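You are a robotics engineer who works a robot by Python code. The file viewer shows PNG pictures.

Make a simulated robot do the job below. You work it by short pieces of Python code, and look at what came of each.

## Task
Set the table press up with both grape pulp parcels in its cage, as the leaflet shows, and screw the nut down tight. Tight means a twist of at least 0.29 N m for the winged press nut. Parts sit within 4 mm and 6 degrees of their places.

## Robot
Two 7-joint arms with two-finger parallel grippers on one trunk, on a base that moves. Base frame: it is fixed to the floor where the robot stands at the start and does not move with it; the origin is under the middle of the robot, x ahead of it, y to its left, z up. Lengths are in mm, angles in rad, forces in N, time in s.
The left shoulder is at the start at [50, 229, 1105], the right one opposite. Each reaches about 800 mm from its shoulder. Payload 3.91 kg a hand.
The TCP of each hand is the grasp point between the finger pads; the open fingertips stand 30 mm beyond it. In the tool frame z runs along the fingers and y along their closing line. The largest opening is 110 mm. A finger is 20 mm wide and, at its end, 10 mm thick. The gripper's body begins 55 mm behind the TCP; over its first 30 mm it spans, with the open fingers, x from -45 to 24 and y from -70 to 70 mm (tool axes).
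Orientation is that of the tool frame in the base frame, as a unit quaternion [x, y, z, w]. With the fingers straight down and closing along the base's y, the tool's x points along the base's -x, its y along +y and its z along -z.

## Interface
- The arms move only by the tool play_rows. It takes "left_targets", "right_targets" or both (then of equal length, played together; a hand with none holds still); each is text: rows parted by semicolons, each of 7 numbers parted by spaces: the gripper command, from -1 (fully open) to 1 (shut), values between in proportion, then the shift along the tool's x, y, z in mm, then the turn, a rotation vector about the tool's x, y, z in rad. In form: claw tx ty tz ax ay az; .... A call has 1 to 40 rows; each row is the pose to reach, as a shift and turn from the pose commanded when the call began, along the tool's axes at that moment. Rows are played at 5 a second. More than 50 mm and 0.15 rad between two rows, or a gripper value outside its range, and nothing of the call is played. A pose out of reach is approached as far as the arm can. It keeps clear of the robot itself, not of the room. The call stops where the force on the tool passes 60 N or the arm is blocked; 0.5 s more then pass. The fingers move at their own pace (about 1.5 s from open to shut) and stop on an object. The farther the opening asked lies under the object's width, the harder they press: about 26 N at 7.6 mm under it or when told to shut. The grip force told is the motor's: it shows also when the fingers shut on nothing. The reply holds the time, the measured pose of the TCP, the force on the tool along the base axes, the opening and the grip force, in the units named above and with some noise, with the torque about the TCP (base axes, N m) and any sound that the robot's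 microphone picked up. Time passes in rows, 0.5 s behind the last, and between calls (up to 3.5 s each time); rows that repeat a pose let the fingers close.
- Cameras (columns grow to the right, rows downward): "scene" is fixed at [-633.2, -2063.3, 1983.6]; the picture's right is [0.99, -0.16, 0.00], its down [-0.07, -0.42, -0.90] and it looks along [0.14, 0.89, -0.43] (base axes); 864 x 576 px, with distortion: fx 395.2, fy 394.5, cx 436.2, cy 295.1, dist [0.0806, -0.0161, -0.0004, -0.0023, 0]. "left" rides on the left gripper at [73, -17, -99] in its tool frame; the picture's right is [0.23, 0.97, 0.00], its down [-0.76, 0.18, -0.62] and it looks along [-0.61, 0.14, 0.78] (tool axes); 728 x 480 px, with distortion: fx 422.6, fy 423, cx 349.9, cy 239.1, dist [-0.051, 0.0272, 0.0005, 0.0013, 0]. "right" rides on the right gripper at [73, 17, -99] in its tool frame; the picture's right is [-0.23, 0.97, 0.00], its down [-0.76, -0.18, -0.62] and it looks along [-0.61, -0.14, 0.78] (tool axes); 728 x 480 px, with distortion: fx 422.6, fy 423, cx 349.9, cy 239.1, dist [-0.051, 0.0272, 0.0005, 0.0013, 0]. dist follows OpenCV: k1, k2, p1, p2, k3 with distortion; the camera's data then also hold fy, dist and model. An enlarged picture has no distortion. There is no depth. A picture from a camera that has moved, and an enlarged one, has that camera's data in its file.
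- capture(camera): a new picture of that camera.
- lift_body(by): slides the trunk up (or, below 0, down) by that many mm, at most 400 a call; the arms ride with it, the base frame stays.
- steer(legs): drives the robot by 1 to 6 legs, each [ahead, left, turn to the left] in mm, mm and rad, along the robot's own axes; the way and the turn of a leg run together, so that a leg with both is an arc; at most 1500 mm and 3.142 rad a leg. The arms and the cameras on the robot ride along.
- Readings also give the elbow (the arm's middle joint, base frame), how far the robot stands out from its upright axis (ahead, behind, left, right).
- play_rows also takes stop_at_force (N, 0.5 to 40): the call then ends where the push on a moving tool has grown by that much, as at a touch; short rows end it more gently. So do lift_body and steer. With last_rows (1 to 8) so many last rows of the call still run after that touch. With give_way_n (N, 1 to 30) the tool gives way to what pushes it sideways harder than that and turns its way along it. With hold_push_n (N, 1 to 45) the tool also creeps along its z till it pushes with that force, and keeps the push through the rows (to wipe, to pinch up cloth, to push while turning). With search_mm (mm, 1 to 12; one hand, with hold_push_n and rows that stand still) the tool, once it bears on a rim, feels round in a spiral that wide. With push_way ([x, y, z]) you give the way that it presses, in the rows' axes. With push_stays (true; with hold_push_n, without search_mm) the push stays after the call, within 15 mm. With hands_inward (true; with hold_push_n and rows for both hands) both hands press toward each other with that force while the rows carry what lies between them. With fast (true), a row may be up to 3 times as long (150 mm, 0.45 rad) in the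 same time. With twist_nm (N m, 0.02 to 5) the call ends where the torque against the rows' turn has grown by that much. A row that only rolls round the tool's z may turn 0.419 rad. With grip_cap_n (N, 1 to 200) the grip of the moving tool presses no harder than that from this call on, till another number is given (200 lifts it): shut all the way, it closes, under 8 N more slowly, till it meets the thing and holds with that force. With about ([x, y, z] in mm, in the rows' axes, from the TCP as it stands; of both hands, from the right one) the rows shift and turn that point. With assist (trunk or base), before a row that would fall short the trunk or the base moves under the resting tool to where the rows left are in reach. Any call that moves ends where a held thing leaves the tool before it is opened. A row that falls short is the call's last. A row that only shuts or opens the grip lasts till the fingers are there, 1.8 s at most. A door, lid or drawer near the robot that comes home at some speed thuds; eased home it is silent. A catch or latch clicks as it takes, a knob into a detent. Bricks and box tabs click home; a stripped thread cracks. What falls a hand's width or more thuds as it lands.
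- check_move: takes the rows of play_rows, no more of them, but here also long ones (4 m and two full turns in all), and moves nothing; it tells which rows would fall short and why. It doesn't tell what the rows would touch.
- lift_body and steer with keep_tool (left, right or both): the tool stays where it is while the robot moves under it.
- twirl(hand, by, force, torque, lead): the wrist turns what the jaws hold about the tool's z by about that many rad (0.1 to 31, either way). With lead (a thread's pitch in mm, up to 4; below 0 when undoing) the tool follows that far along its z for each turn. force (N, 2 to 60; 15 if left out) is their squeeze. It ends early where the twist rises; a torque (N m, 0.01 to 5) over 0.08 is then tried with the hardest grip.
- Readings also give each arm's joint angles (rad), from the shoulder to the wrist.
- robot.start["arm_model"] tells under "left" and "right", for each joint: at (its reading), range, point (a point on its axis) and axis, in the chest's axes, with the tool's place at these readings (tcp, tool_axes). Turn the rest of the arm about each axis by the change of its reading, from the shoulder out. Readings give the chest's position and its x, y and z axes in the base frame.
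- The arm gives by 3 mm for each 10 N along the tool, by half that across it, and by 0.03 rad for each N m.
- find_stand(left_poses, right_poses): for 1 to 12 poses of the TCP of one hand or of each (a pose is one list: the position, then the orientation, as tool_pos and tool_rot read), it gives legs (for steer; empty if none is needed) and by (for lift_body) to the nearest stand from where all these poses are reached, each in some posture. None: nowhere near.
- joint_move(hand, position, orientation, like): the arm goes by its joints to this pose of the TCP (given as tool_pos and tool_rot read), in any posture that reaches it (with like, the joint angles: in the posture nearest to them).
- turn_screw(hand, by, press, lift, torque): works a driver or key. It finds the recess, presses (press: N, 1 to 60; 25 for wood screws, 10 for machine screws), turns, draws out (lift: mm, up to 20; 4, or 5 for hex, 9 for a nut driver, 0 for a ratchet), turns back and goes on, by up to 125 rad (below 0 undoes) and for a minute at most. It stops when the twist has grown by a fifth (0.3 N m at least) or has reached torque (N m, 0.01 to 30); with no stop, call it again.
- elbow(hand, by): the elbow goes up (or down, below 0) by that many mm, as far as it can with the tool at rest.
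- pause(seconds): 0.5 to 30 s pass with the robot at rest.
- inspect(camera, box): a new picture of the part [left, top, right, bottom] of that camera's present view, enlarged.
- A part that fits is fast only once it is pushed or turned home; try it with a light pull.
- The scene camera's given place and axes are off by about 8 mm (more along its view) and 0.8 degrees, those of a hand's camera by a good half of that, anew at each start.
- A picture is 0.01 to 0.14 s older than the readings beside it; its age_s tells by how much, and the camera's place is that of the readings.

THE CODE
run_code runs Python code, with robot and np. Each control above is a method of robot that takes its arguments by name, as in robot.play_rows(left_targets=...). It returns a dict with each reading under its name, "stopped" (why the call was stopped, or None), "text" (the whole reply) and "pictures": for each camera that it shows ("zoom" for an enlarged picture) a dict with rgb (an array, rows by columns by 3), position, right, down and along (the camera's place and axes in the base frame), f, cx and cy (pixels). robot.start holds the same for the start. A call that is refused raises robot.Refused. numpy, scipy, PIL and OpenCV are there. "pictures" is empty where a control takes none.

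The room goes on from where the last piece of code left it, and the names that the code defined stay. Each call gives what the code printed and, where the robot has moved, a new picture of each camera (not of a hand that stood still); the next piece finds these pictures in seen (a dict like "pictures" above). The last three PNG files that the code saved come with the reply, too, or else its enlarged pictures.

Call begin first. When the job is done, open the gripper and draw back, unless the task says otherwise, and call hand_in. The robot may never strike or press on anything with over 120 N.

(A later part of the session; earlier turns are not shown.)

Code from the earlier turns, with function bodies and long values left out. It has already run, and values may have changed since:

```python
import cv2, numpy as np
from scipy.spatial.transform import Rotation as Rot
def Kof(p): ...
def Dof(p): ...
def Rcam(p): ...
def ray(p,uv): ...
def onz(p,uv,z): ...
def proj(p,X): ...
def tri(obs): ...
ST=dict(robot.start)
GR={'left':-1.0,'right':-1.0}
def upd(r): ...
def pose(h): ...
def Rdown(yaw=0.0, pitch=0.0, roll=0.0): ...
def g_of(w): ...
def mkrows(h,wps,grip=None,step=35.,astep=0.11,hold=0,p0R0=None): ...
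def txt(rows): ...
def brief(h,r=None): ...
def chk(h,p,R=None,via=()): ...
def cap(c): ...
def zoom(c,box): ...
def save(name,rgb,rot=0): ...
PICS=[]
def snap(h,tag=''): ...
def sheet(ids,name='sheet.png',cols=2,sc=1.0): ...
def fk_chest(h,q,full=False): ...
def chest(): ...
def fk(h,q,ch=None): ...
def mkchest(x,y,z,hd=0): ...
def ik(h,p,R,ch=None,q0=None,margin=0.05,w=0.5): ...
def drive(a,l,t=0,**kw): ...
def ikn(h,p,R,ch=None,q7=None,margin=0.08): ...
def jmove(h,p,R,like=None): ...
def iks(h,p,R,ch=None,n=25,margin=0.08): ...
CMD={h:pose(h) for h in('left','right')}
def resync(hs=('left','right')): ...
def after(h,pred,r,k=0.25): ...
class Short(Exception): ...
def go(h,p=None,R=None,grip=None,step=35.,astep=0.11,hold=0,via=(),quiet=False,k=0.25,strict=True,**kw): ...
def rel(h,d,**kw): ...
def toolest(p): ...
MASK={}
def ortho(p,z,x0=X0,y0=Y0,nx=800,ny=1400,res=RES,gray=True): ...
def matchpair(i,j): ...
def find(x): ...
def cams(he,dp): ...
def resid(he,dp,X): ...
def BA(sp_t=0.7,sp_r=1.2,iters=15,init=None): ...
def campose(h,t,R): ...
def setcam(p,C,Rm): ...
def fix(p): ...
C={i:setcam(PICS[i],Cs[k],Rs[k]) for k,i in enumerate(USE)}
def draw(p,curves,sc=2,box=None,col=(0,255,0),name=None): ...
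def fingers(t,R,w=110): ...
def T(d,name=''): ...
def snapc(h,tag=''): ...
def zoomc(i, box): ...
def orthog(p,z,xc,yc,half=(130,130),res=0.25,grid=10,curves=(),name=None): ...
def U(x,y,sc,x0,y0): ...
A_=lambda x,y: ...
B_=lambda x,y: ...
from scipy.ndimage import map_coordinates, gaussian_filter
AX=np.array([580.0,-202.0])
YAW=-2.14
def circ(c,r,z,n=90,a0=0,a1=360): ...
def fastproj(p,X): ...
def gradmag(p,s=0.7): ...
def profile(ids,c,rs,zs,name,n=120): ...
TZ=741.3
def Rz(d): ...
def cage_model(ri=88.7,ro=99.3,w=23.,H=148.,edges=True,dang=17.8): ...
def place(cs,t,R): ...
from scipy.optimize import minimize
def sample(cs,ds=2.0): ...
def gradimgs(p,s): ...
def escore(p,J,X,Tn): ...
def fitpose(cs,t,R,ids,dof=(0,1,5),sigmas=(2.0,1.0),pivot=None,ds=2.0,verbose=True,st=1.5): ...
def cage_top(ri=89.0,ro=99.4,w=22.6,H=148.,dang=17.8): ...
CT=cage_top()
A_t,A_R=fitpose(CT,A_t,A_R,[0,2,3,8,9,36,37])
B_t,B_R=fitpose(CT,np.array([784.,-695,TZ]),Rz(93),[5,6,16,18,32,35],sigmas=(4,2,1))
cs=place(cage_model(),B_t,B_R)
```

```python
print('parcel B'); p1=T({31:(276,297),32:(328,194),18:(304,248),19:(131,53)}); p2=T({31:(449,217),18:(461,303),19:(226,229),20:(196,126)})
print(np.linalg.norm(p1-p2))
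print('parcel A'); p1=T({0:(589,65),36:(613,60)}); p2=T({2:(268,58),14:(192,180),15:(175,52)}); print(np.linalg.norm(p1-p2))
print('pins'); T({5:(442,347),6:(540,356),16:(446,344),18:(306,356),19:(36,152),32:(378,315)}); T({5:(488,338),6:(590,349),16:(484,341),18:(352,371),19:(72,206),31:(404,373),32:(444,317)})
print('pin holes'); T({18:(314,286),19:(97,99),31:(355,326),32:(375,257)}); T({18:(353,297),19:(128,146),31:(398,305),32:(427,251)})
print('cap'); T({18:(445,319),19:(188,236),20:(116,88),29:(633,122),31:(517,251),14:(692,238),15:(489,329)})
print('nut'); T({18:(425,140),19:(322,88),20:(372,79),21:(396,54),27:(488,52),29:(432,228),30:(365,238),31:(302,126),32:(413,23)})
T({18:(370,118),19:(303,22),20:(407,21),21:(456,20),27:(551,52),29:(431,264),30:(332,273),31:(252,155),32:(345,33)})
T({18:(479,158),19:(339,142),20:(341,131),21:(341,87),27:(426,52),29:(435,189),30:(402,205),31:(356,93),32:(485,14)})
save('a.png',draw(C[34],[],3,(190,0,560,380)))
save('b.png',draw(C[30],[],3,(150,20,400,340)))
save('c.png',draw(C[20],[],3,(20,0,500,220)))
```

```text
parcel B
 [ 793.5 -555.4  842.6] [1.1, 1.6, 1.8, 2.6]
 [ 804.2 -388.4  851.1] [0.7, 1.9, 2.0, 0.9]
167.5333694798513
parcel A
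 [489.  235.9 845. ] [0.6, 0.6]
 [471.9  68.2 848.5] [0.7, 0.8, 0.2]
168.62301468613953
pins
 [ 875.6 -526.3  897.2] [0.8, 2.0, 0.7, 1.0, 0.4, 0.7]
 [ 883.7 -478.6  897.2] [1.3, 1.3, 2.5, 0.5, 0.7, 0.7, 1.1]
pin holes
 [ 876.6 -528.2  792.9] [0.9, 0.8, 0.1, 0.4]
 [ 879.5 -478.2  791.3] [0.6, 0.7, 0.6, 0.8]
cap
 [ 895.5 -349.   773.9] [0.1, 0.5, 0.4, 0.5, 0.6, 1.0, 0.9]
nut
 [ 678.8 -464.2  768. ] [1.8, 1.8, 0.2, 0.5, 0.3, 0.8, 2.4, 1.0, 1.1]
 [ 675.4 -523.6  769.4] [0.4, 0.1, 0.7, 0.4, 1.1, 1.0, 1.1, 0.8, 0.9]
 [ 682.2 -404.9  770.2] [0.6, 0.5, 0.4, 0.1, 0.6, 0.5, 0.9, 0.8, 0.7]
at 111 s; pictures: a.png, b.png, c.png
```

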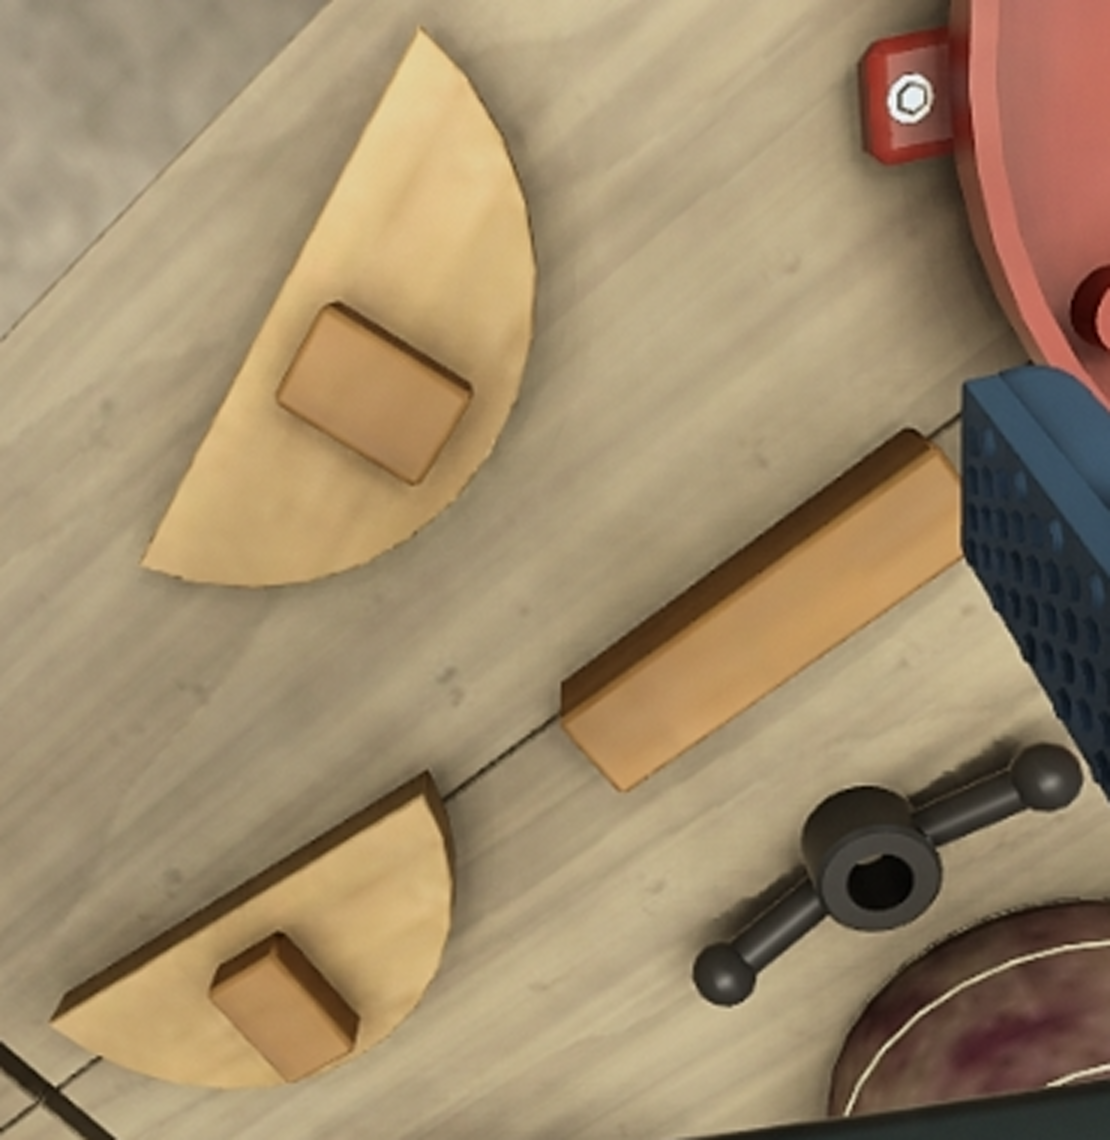

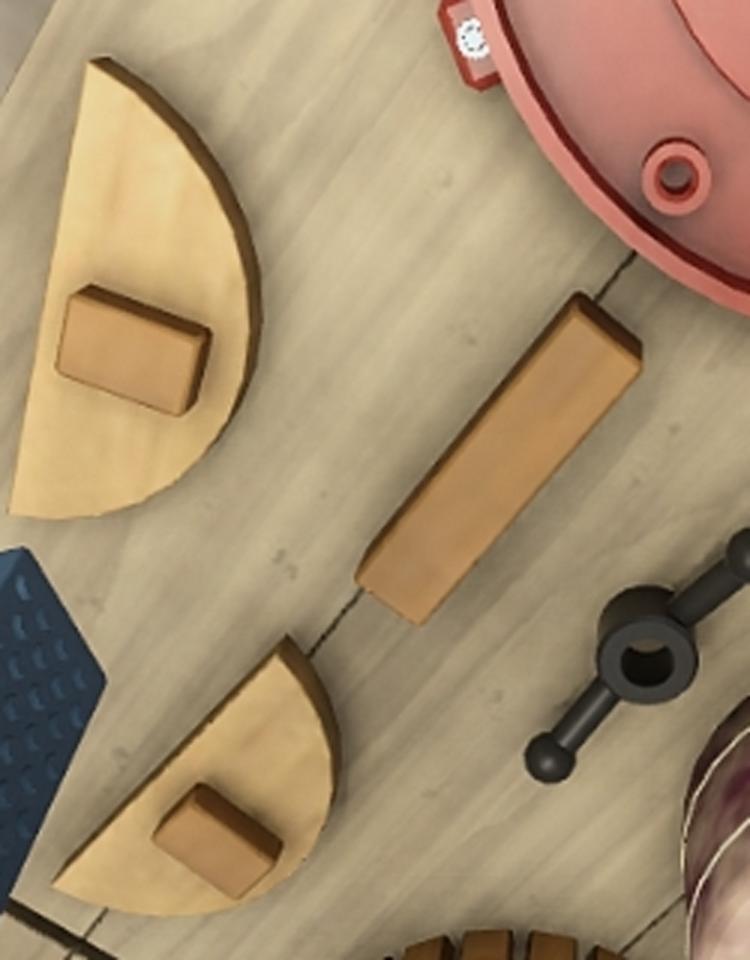

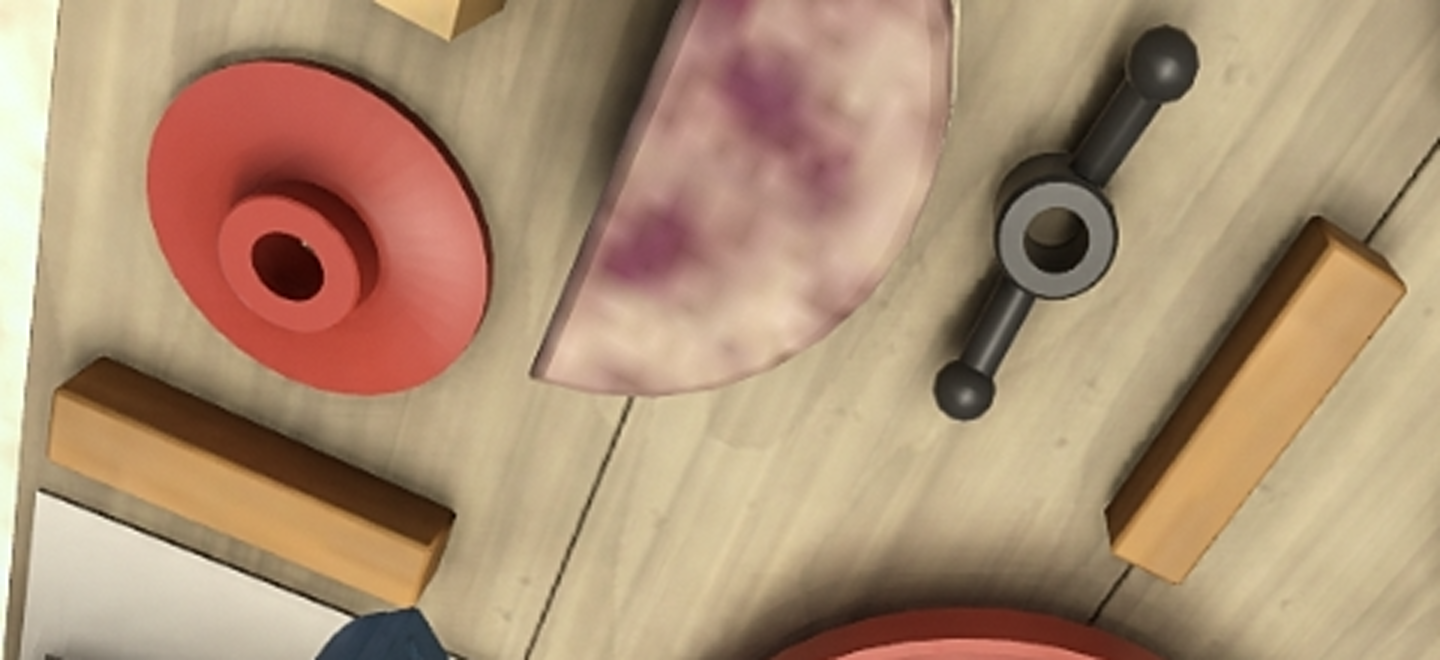

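```python
a=lambda x,y:U(x,y,3,190,0); b=lambda x,y:U(x,y,3,150,20); c=lambda x,y:U(x,y,3,20,0)
print('plate1'); q=[T({34:a(*u),30:b(*v)}) for u,v in[((420,27),(88,64)),((141,567),(10,515)),((326,305),(68,297)),((468,395),(203,337)),((412,486),(183,416)),((277,398),(56,371))]]
print(np.linalg.norm(q[0]-q[1]),np.linalg.norm(q[2]-q[3]),np.linalg.norm(q[3]-q[4]))
print('plate2'); q=[T({34:a(*u),30:b(*v)}) for u,v in[((424,786),(282,648)),((51,1021),(53,887)),((212,995),(154,836)),((292,1082),(236,900))]]
print('block1'); q=[T({34:a(562,720),30:b(356,582),20:c(1328,236)}),T({34:a(624,792),30:b(418,626),20:c(1405,291)}),T({34:a(934,447),30:b(577,306),20:c(1113,552)}),T({30:b(641,366),20:c(1178,585)})]
print(np.linalg.norm(q[0]-q[1]),np.linalg.norm(q[0]-q[2]))
orthog(C[0],847,510,152,(70,110),0.2,name='a.png')
orthog(C[31],847,770,-470,(70,110),0.2,name='b.png')
orthog(C[20],772,860,-305,(90,110),0.2,name='c.png')
```

```text
plate1
 [ 406.7 -405.5  762.3] [0.3, 0.3]
 [ 452.6 -566.3  760.5] [0.1, 0.1]
 [ 439.1 -467.1  783.2] [0.5, 0.5]
 [ 480.7 -457.3  770.7] [0.3, 0.3]
 [ 488.6 -485.9  771.6] [0.1, 0.1]
 [ 446.4 -494.2  780. ] [0.1, 0.1]
167.20888795888715 44.60390458526052 29.671790290844505
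plate2
 [ 564.8 -557.1  751.4] [0.1, 0.1]
 [ 543.  -724.4  756.6] [0.7, 0.7]
 [ 565.3 -651.6  778.9] [0.9, 0.9]
 [ 608.7 -658.8  778.6] [0.1, 0.1]
block1
 [ 581.7 -508.7  744.2] [2.6, 11.2, 13.6]
 [ 589.9 -498.6  795. ] [2.1, 8.9, 10.8]
 [ 586.6 -369.9  746.2] [2.1, 10.3, 12.3]
 [ 594.1 -376.4  793. ] [10.4, 10.4]
52.48278069687129 138.93103467388175
at 111 s; pictures: a.png, b.png, c.png
```

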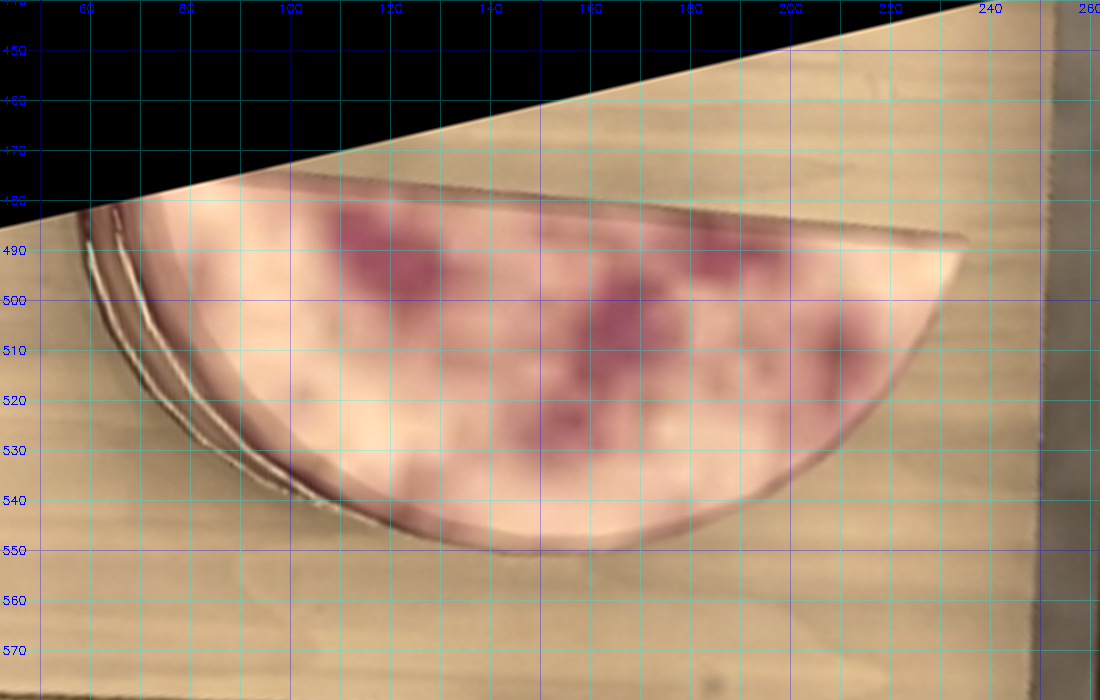

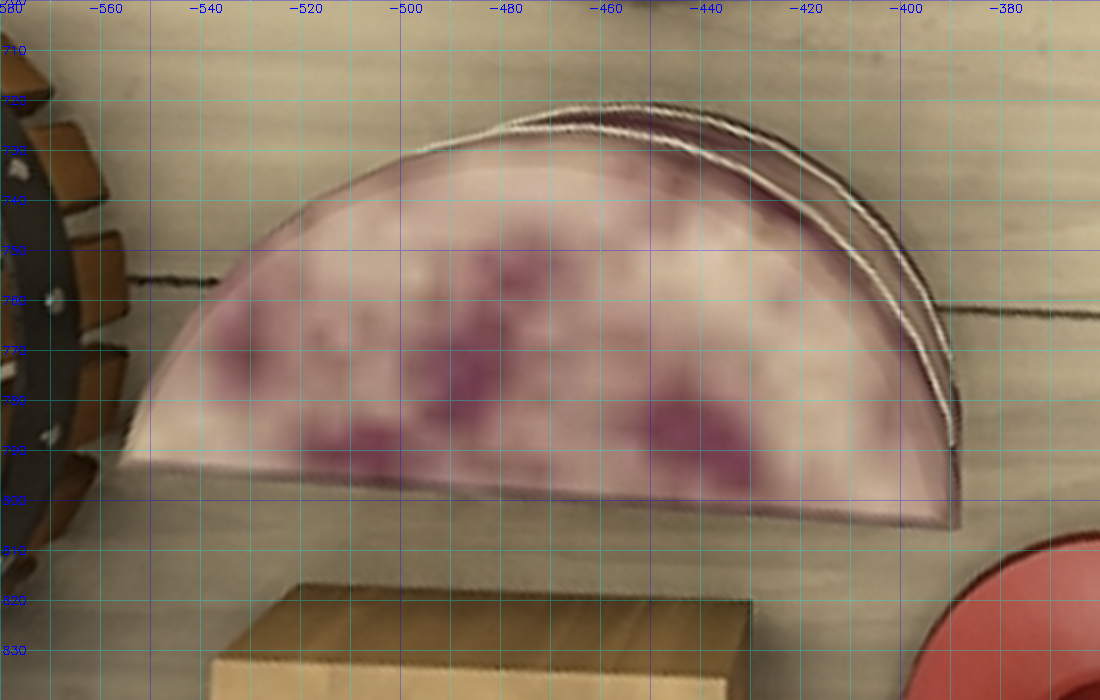

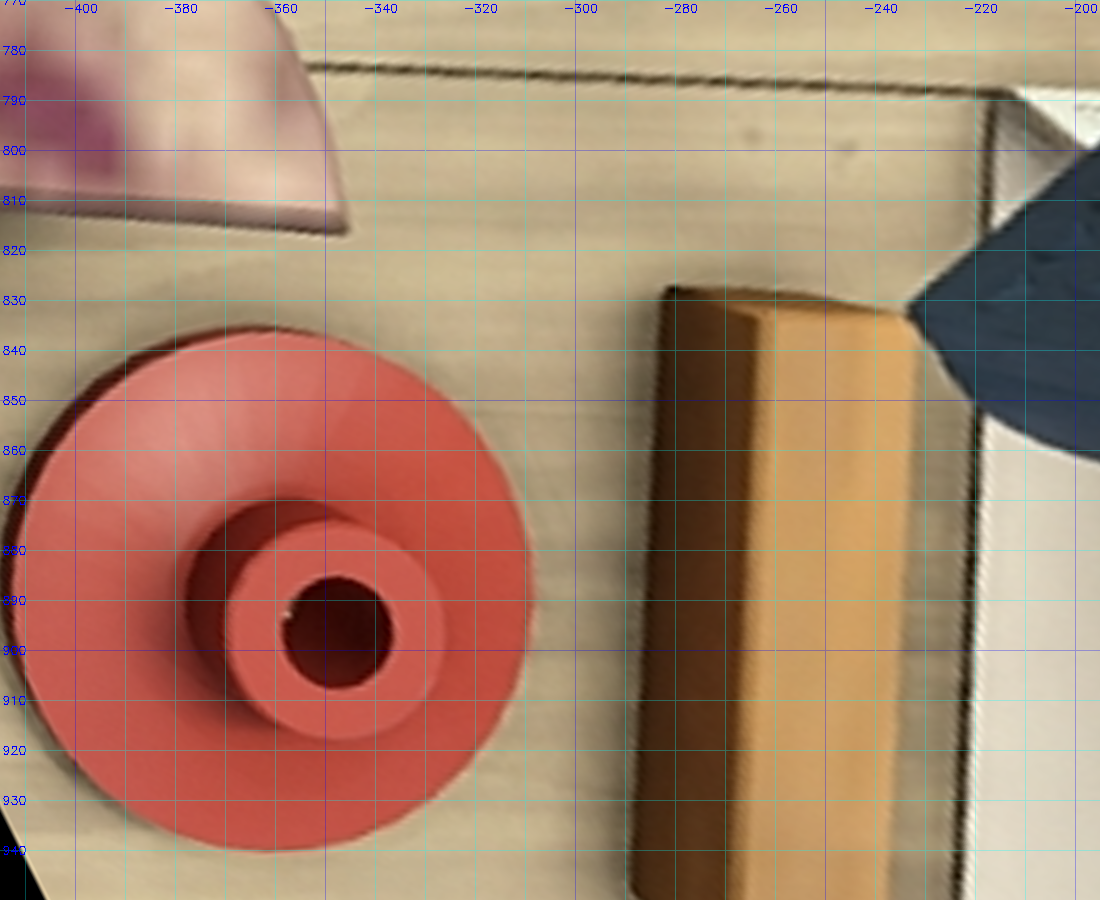

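```python
gA=A_t+A_R.apply([95,0,138]); RA=Rdown(90+3.68); print(gA)
go('left',[660,100,1040],Rdown(20,-5))
go('left',[gA[0],gA[1],980],RA,grip=g_of(40),hold=3); snapc('left')
go('right',[600,-480,1120],Rdown(180,0))
go('right',[640,-330,1080],Rdown(100,45),hold=3); snapc('right')
```

```text
[711.38  99.49 879.3 ]
left pos [ 659.1   99.8 1042.2] z [-0.087, -0.026, -0.996] yaw 20.3 F [0.2, 0.2, 0.3] T [0.03, -0.01, 0.01] w 110.1 gf 0.1 stop: None
    left joints allow a turn about the tool's z of: [0.698, -5.236]
left pos [710.2 101.8 977.7] z [-0.004, -0.002, -1.0] yaw 93.8 F [-0.1, 0.5, -0.5] T [-0.01, -0.02, -0.03] w 39.8 gf 0.1 stop: None
    left joints allow a turn about the tool's z of: [1.92, -4.014]
right pos [ 600.7 -482.6 1120.6] z [0.004, 0.002, -1.0] yaw 179.8 F [-0.4, 0.4, -0.2] T [0.01, -0.07, -0.01] w 110.0 gf 0.1 stop: None
    right joints allow a turn about the tool's z of: [2.094, -3.84]
right pos [ 638.1 -329.8 1080.2] z [-0.12, 0.697, -0.707] yaw 99.7 F [0.1, 0.7, -0.1] T [-0.01, 0.03, 0.02] w 110.0 gf 0.0 stop: None
    right joints allow a turn about the tool's z of: [1.571, -5.236]
at 123 s; pictures: scene, right, left
```

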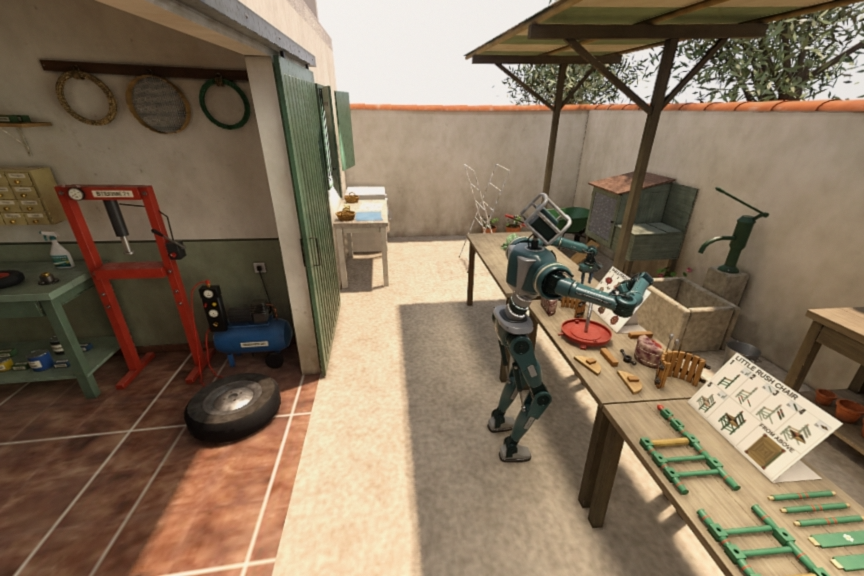

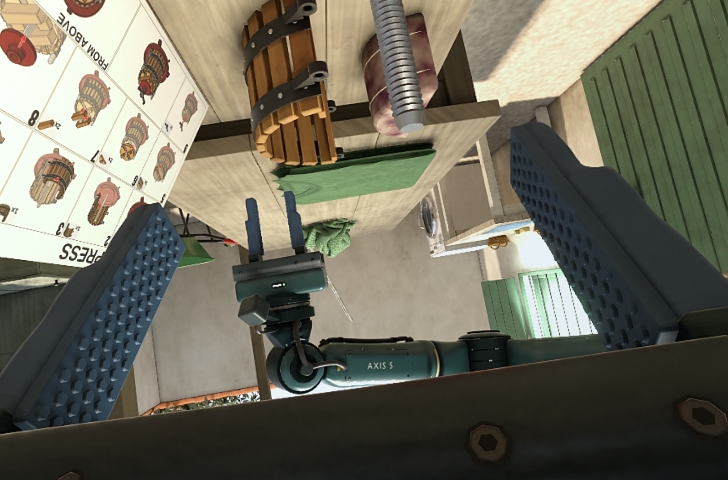

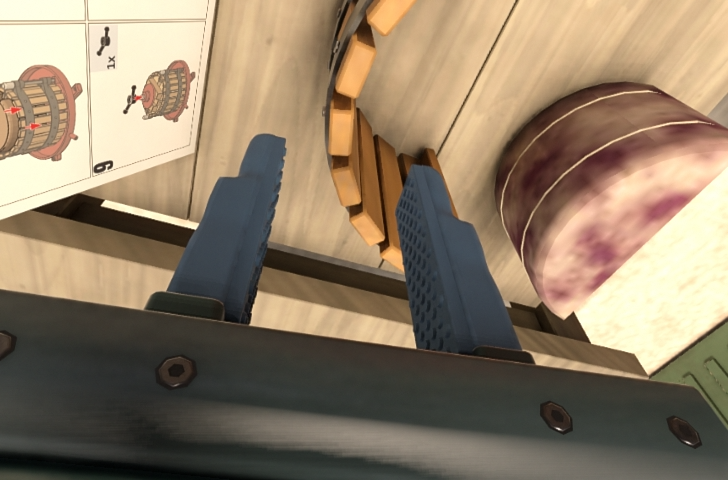

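```python
ir=len(PICS)-1; il=ir-1
z=zoomc(ir,[180,180,400,400]); t,R=C[il]['T']
cs=[t+R.apply([[24,y,30],[24,y,-200]]) for y in(-70,0,70)]+[t+R.apply([[24,-70,zz],[24,70,zz]]) for zz in(30,0,-55,-85,-115,-145)]
im=draw(C[z],cs+fingers(t,R,40),2); save('a.png',im[::-1,::-1])
print(t,pose('left')[0],CMD['left'][0])
```

```text
[710.74 101.99 978.17] [710.  102.1 977.8] [711.09 100.07 979.42]
at 123 s; pictures: a.png
```

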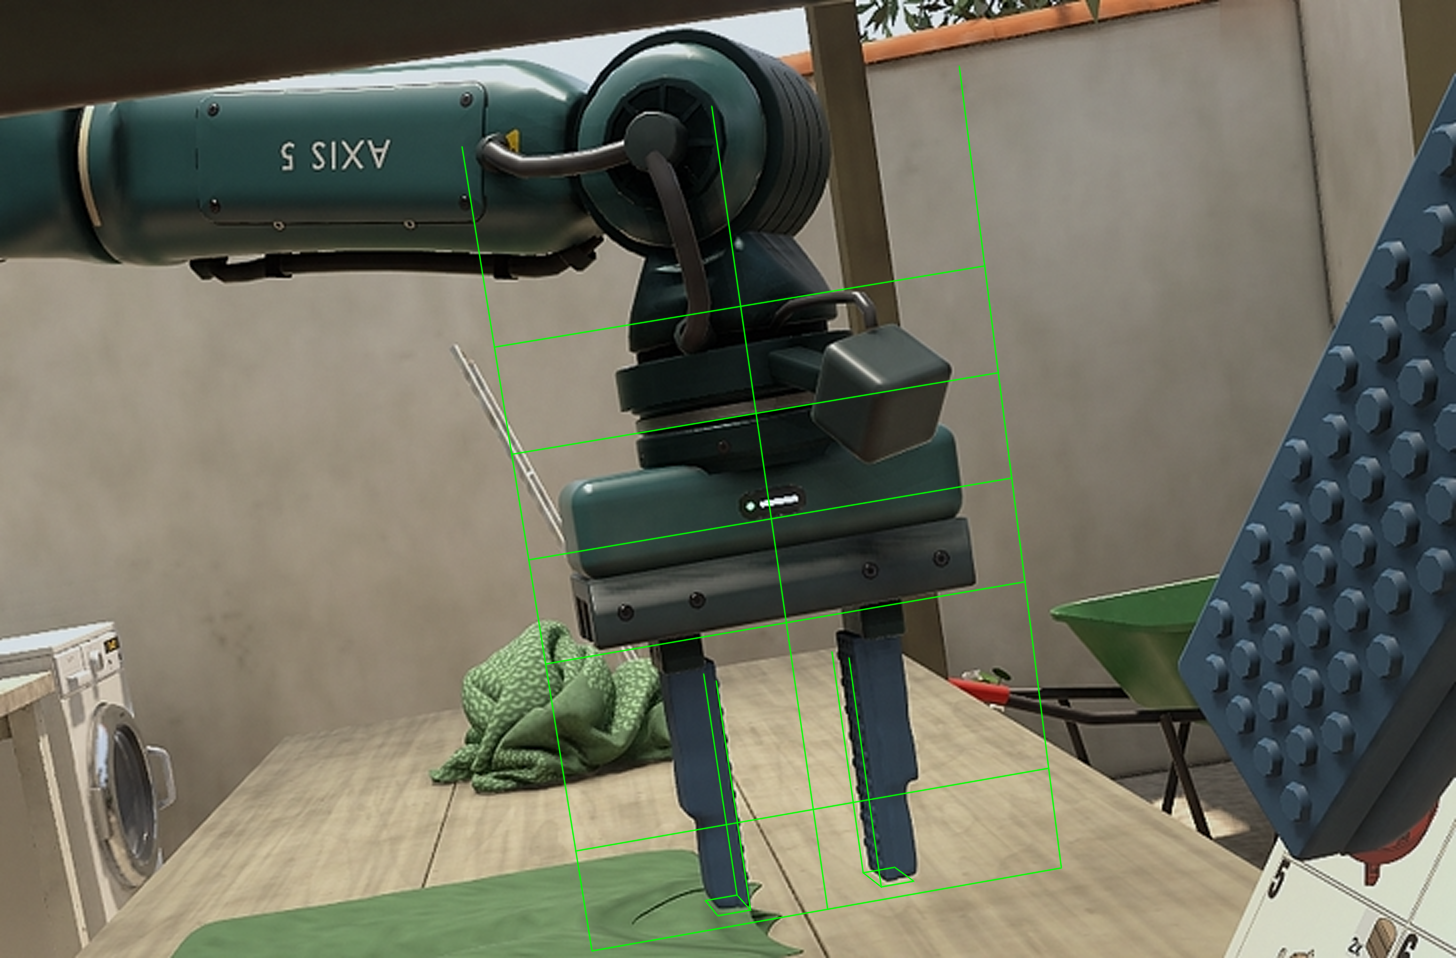

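```python
def meas(h):
    p=dict(cap(h)); p['hand']=h; p['tool']=(np.array(ST[h+'_tool_pos']),np.array(ST[h+'_tool_rot'])); return toolest(p)
def sync(h,k=0.7):
    m,Rm=meas(h); p,R=CMD[h]; CMD[h]=(p+k*(m-p),R*Rot.from_rotvec(k*(R.inv()*Rm).as_rotvec())); return m,Rm
def fine(h,p,R,n=1,**kw):
    for i in range(n):
        sync(h); r=go(h,p,R,hold=2,quiet=True,k=0.0,**kw)
    m,Rm=meas(h); print(h,'at',np.round(m,1),'err',np.round(m-p,1),'rot err deg',np.round(np.degrees((Rm*R.inv()).as_rotvec()),2),'F',ST[h+'_ft_force'],'w',ST[h+'_grip_width'],r['stopped']); return r
go('right',[640,-440,1120],Rdown(110,30))
fine('left',gA+[0,0,60],RA)
fine('left',gA,RA,step=10,stop_at_force=5)
```

```text
right pos [ 639.5 -440.2 1121.2] z [-0.171, 0.472, -0.865] yaw 109.9 F [-0.1, -0.6, 0.3] T [-0.02, 0.0, -0.04] w 110.0 gf 0.0 stop: None
    right joints allow a turn about the tool's z of: [1.222, -4.887]
left at [711.8  98.4 940.6] err [ 0.4 -1.1  1.3] rot err deg [-0.08  0.2   0.09] F [-0.4, -0.3, 0.0] w 39.8 None
left at [710.1 100.9 878.9] err [-1.2  1.4 -0.4] rot err deg [0.44 0.16 0.19] F [-0.1, 0.0, 0.5] w 39.8 None
at 129 s; pictures: scene, right, left
```

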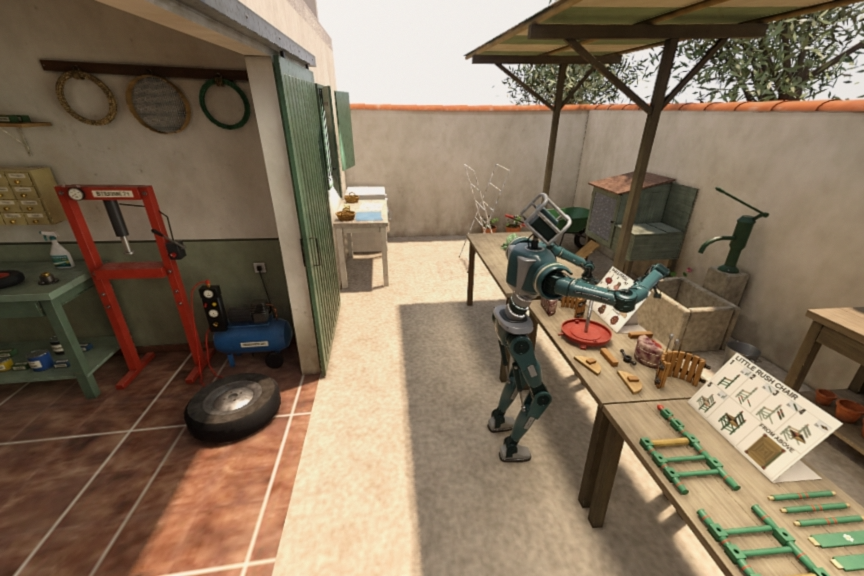

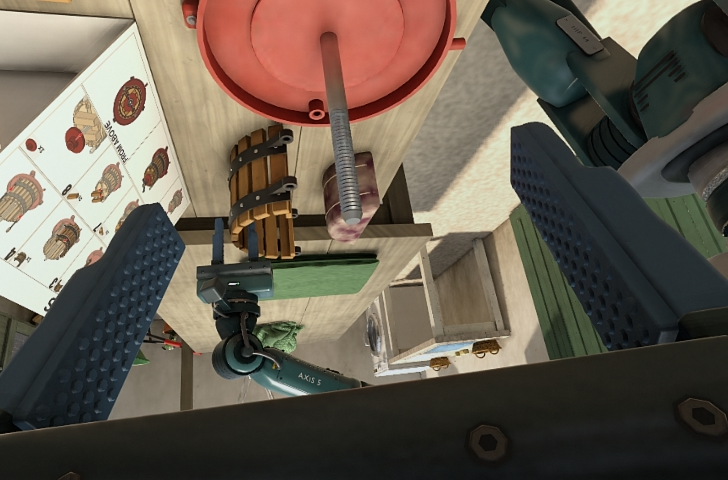

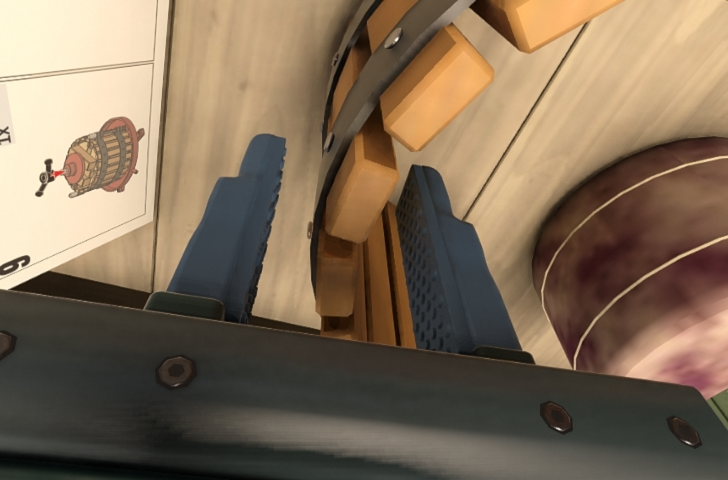

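```python
def grip(h,g,n=3,**kw):
    GR[h]=g; r=upd(robot.play_rows(**{h+'_targets':txt([[g,0,0,0,0,0,0]]*n)},**kw)); brief(h,r); return r
def weigh(h,s=1.0):
    r=upd(robot.pause(seconds=s)); print(h,'mean F',r.get(h+'_mean force'),'T',r[h+'_torque']); return np.array(r.get(h+'_mean force'))
grip('left',g_of(22)); grip('left',1.0)
ia=snapc('left')
rel('left',[0,0,25],step=6,hold=3); weigh('left')
ib=snapc('left'); ic=snapc('right')
t,R=C[ia]['T']; HA=(R.inv().apply(A_t-t),R.inv()*A_R)
t,R=C[ib]['T']; cs=place(cage_model(),t+R.apply(HA[0]),R*HA[1])
z=zoomc(ic,[180,90,380,290])
save('a.png',np.hstack([draw(C[ib],cs,1,(200,0,700,480)),draw(C[z],cs,1)]))
```

```text
left pos [710.4 101.5 879.8] z [-0.003, 0.008, -1.0] yaw 93.8 F [0.3, 0.2, 0.5] T [0.0, -0.03, 0.01] w 21.7 gf 0.1 stop: None
    left joints allow a turn about the tool's z of: [1.92, -4.014]
left pos [710.7 101.3 879.8] z [-0.002, 0.007, -1.0] yaw 94.0 F [-0.2, -0.9, 1.2] T [0.06, 0.19, 0.07] w 14.4 gf 25.6 stop: None
    left joints allow a turn about the tool's z of: [1.92, -4.014]
left pos [711.9 101.5 904. ] z [0.005, 0.009, -1.0] yaw 93.9 F [0.2, 0.0, -5.7] T [0.01, -0.27, -0.02] w 14.4 gf 25.7 stop: None
    left joints allow a turn about the tool's z of: [1.92, -4.014]
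left mean F [0.1, -0.01, -6.28] T [-0.01, -0.23, 0.01]
Traceback (most recent call last):
  File "code41", line 13, in <module>
    save('a.png',np.hstack([draw(C[ib],cs,1,(200,0,700,480)),draw(C[z],cs,1)]))
                 ~~~~~~~~~^^^^^^^^^^^^^^^^^^^^^^^^^^^^^^^^^^^^^^^^^^^^^^^^^^^^
ValueError: all the input array dimensions except for the concatenation axis must match exactly, but along dimension 0, the array at index 0 has size 480 and the array at index 1 has size 479
at 134 s; pictures: scene, left, 168_zoom.png
```

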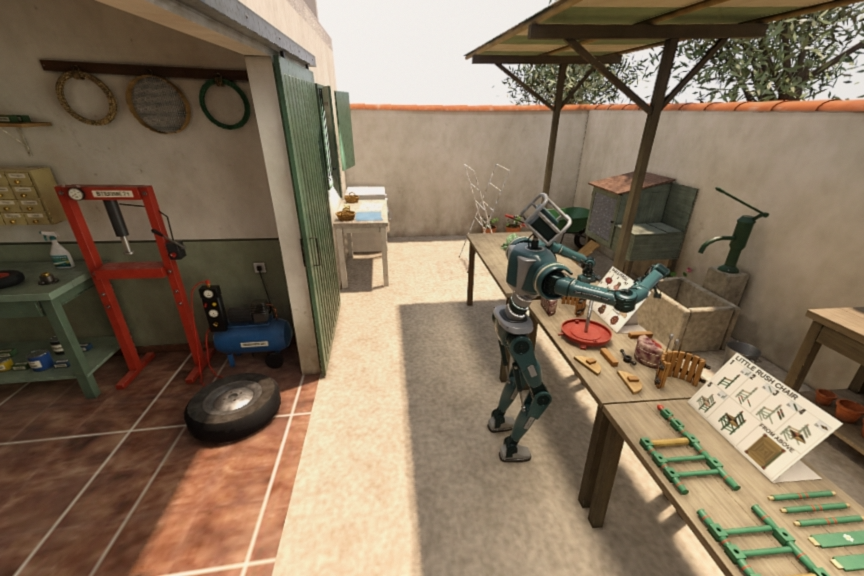

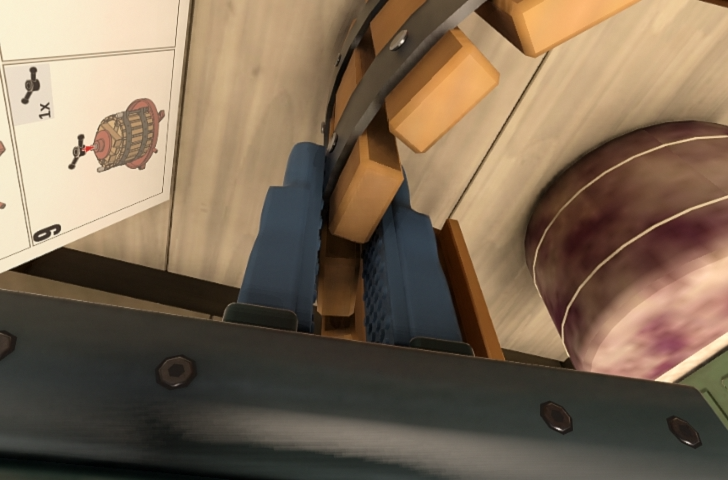

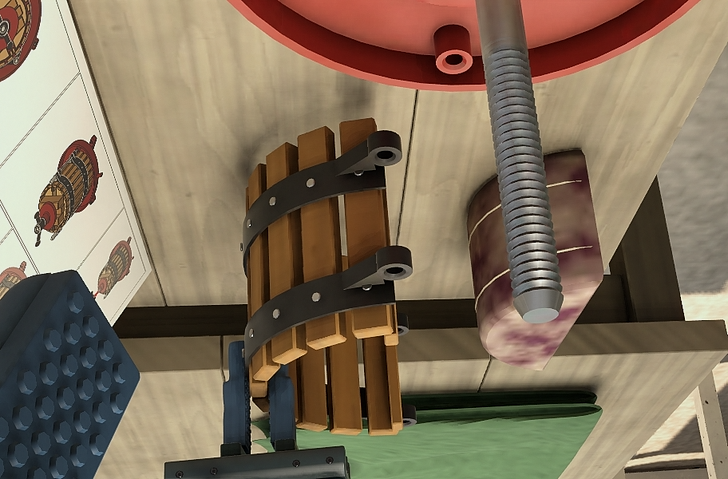

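```python
def stack(ims,name,axis=1):
    if axis==1:
        H=max(i.shape[0] for i in ims); ims=[np.pad(i,((0,H-i.shape[0]),(0,0),(0,0))) for i in ims]
    else:
        W=max(i.shape[1] for i in ims); ims=[np.pad(i,((0,0),(0,W-i.shape[1]),(0,0))) for i in ims]
    save(name,np.concatenate(ims,axis))
def held(h,H,TR=None):
    t,R=TR if TR is not None else meas(h); return t+R.apply(H[0]),R*H[1]
def inhand(TR,t,R): return TR[1].inv().apply(t-TR[0]),TR[1].inv()*R
t0,R0=held('left',HA,C[ib]['T']); print(t0,R0.as_euler('xyz',degrees=True))
t1,R1=fitpose(cage_model(89,99.4,22.6,edges=False),t0,R0,[ib,z],dof=range(6),pivot=[95,0,130],sigmas=(4,2,1),ds=1)
cs=place(cage_model(),t1,R1)
stack([draw(C[ib],cs,2,(280,0,640,400)),draw(C[z],cs,2,(200,80,480,479))],'a.png')
```

```text
[618.01  94.49 764.73] [ 0.03 -0.41  3.59]
fit t [614.5  96.2 767.6] rpy [0.22 0.94 2.78] score 0.327
at 134 s; pictures: a.png
```

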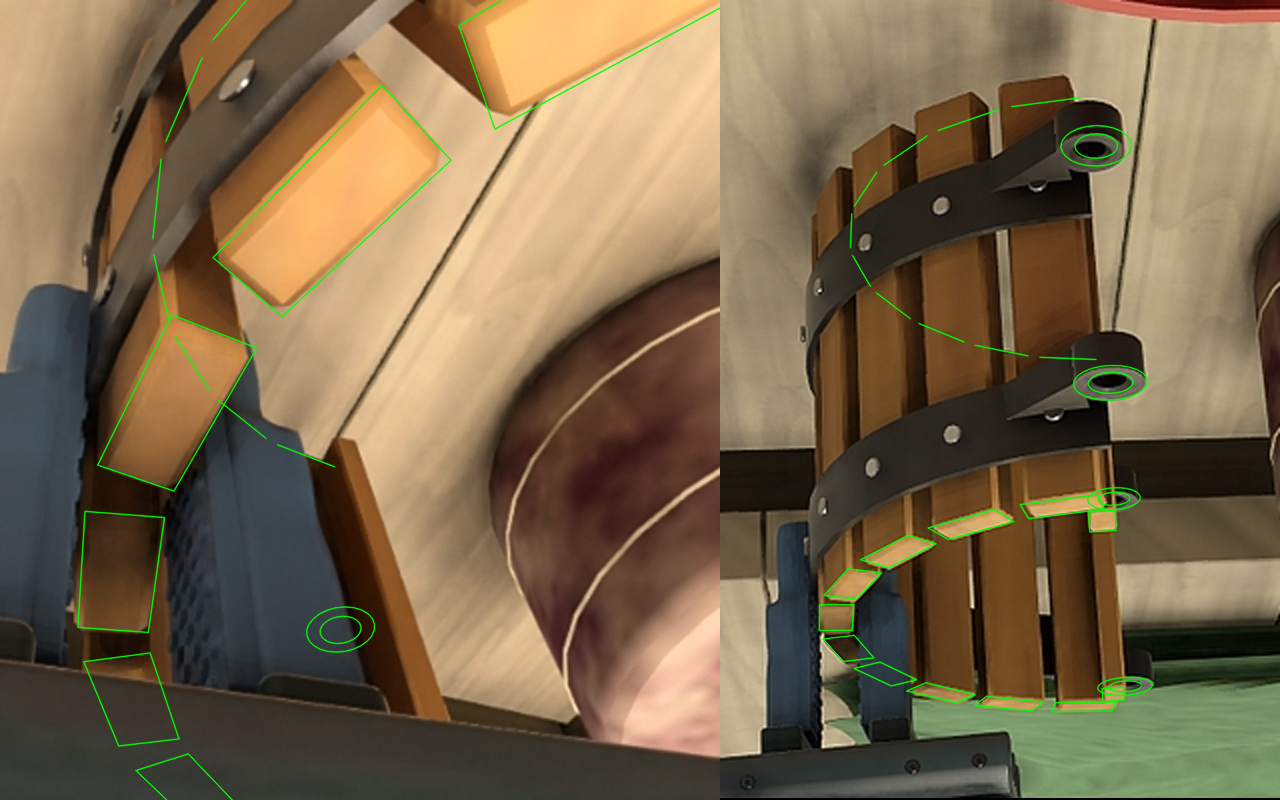

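```python
HA=inhand(C[ib]['T'],t1,R1)
def toolfor(H,t,R):
    Rt=R*H[1].inv(); return np.array(t,float)-Rt.apply(H[0]),Rt
FZ=770.0
RAg=Rz(YAW)
go('left',*toolfor(HA,[625,94,825],RAg),step=15)
go('left',*toolfor(HA,[625,-202,825],RAg),step=25)
go('left',*toolfor(HA,[583,-202,815],RAg),step=10)
fine('left',*toolfor(HA,[581,-202,790],RAg),step=8,stop_at_force=4)
ib=snapc('left'); ic=snapc('right')
```

```text
left pos [719.2  92.3 962.3] z [0.023, 0.005, -1.0] yaw 88.9 F [-0.4, 0.1, -6.9] T [0.0, -0.24, -0.01] w 14.4 gf 26.0 stop: None
    left joints allow a turn about the tool's z of: [1.745, -4.014]
left pos [ 718.8 -205.4  962.2] z [0.024, 0.007, -1.0] yaw 88.9 F [1.2, 0.3, -6.5] T [0.0, -0.25, 0.0] w 14.4 gf 26.1 stop: None
    left joints allow a turn about the tool's z of: [2.269, -3.665]
left pos [ 677.4 -204.7  954.1] z [0.026, 0.005, -1.0] yaw 88.7 F [0.2, -0.1, -5.6] T [0.01, -0.24, 0.03] w 14.4 gf 26.1 stop: None
    left joints allow a turn about the tool's z of: [2.443, -3.491]
left at [ 675.7 -202.6  926.5] err [-0.5  1.4 -1.3] rot err deg [ 0.12 -0.03 -0.19] F [-0.9, -0.2, -6.4] w 14.4 None
at 141 s; pictures: scene, left
```

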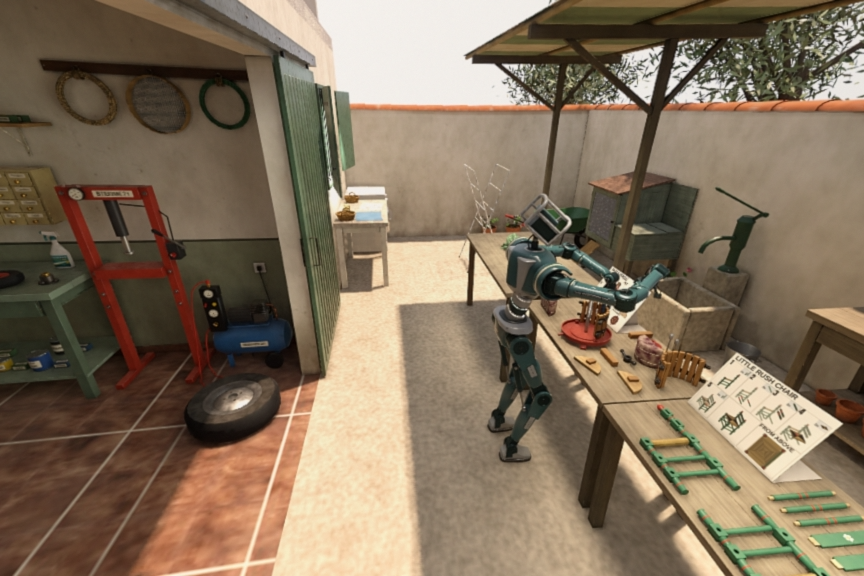

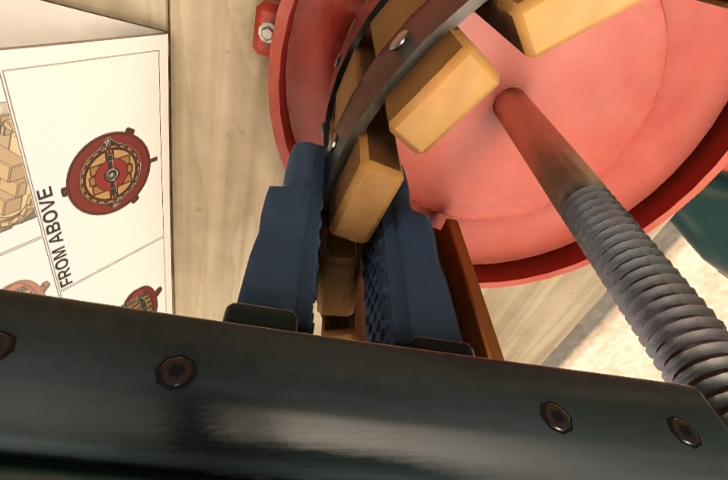

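```python
go('right',[560,-520,1100],Rdown(200,0))
go('right',[500,-480,1050],Rdown(300,0))
go('right',[445,-290,950],Rdown(385,10),hold=3,strict=False); ic=snapc('right'); print(ST['right_joint angles'],ST['right_elbow'])
t0,R0=held('left',HA,C[ib]['T'])
cs=place(cage_model(),t0,R0)
draw(C[ic],cs,2,name='a.png')
```

```text
right pos [ 559.5 -518.6 1101. ] z [0.005, -0.005, -1.0] yaw -159.9 F [-0.1, -0.2, 0.5] T [0.01, 0.03, 0.01] w 110.0 gf 0.2 stop: None
    right joints allow a turn about the tool's z of: [2.443, -3.491]
right pos [ 500.1 -479.5 1049.8] z [0.002, -0.001, -1.0] yaw -59.6 F [0.4, 0.4, -0.2] T [0.0, -0.01, -0.01] w 110.0 gf 0.1 stop: None
    right joints allow a turn about the tool's z of: [4.014, -1.92]
right pos [ 444.8 -292.8  950.3] z [0.159, 0.074, -0.984] yaw 25.1 F [1.0, -1.0, 0.0] T [0.01, -0.03, -0.01] w 110.0 gf 0.1 stop: None
    right joints allow a turn about the tool's z of: [5.061, -1.92]
[1.323, 0.564, -1.7, 2.37, -2.079, 1.511, -1.744] [471.2, -602.9, 1152.1]
at 151 s; pictures: scene, right, a.png
```

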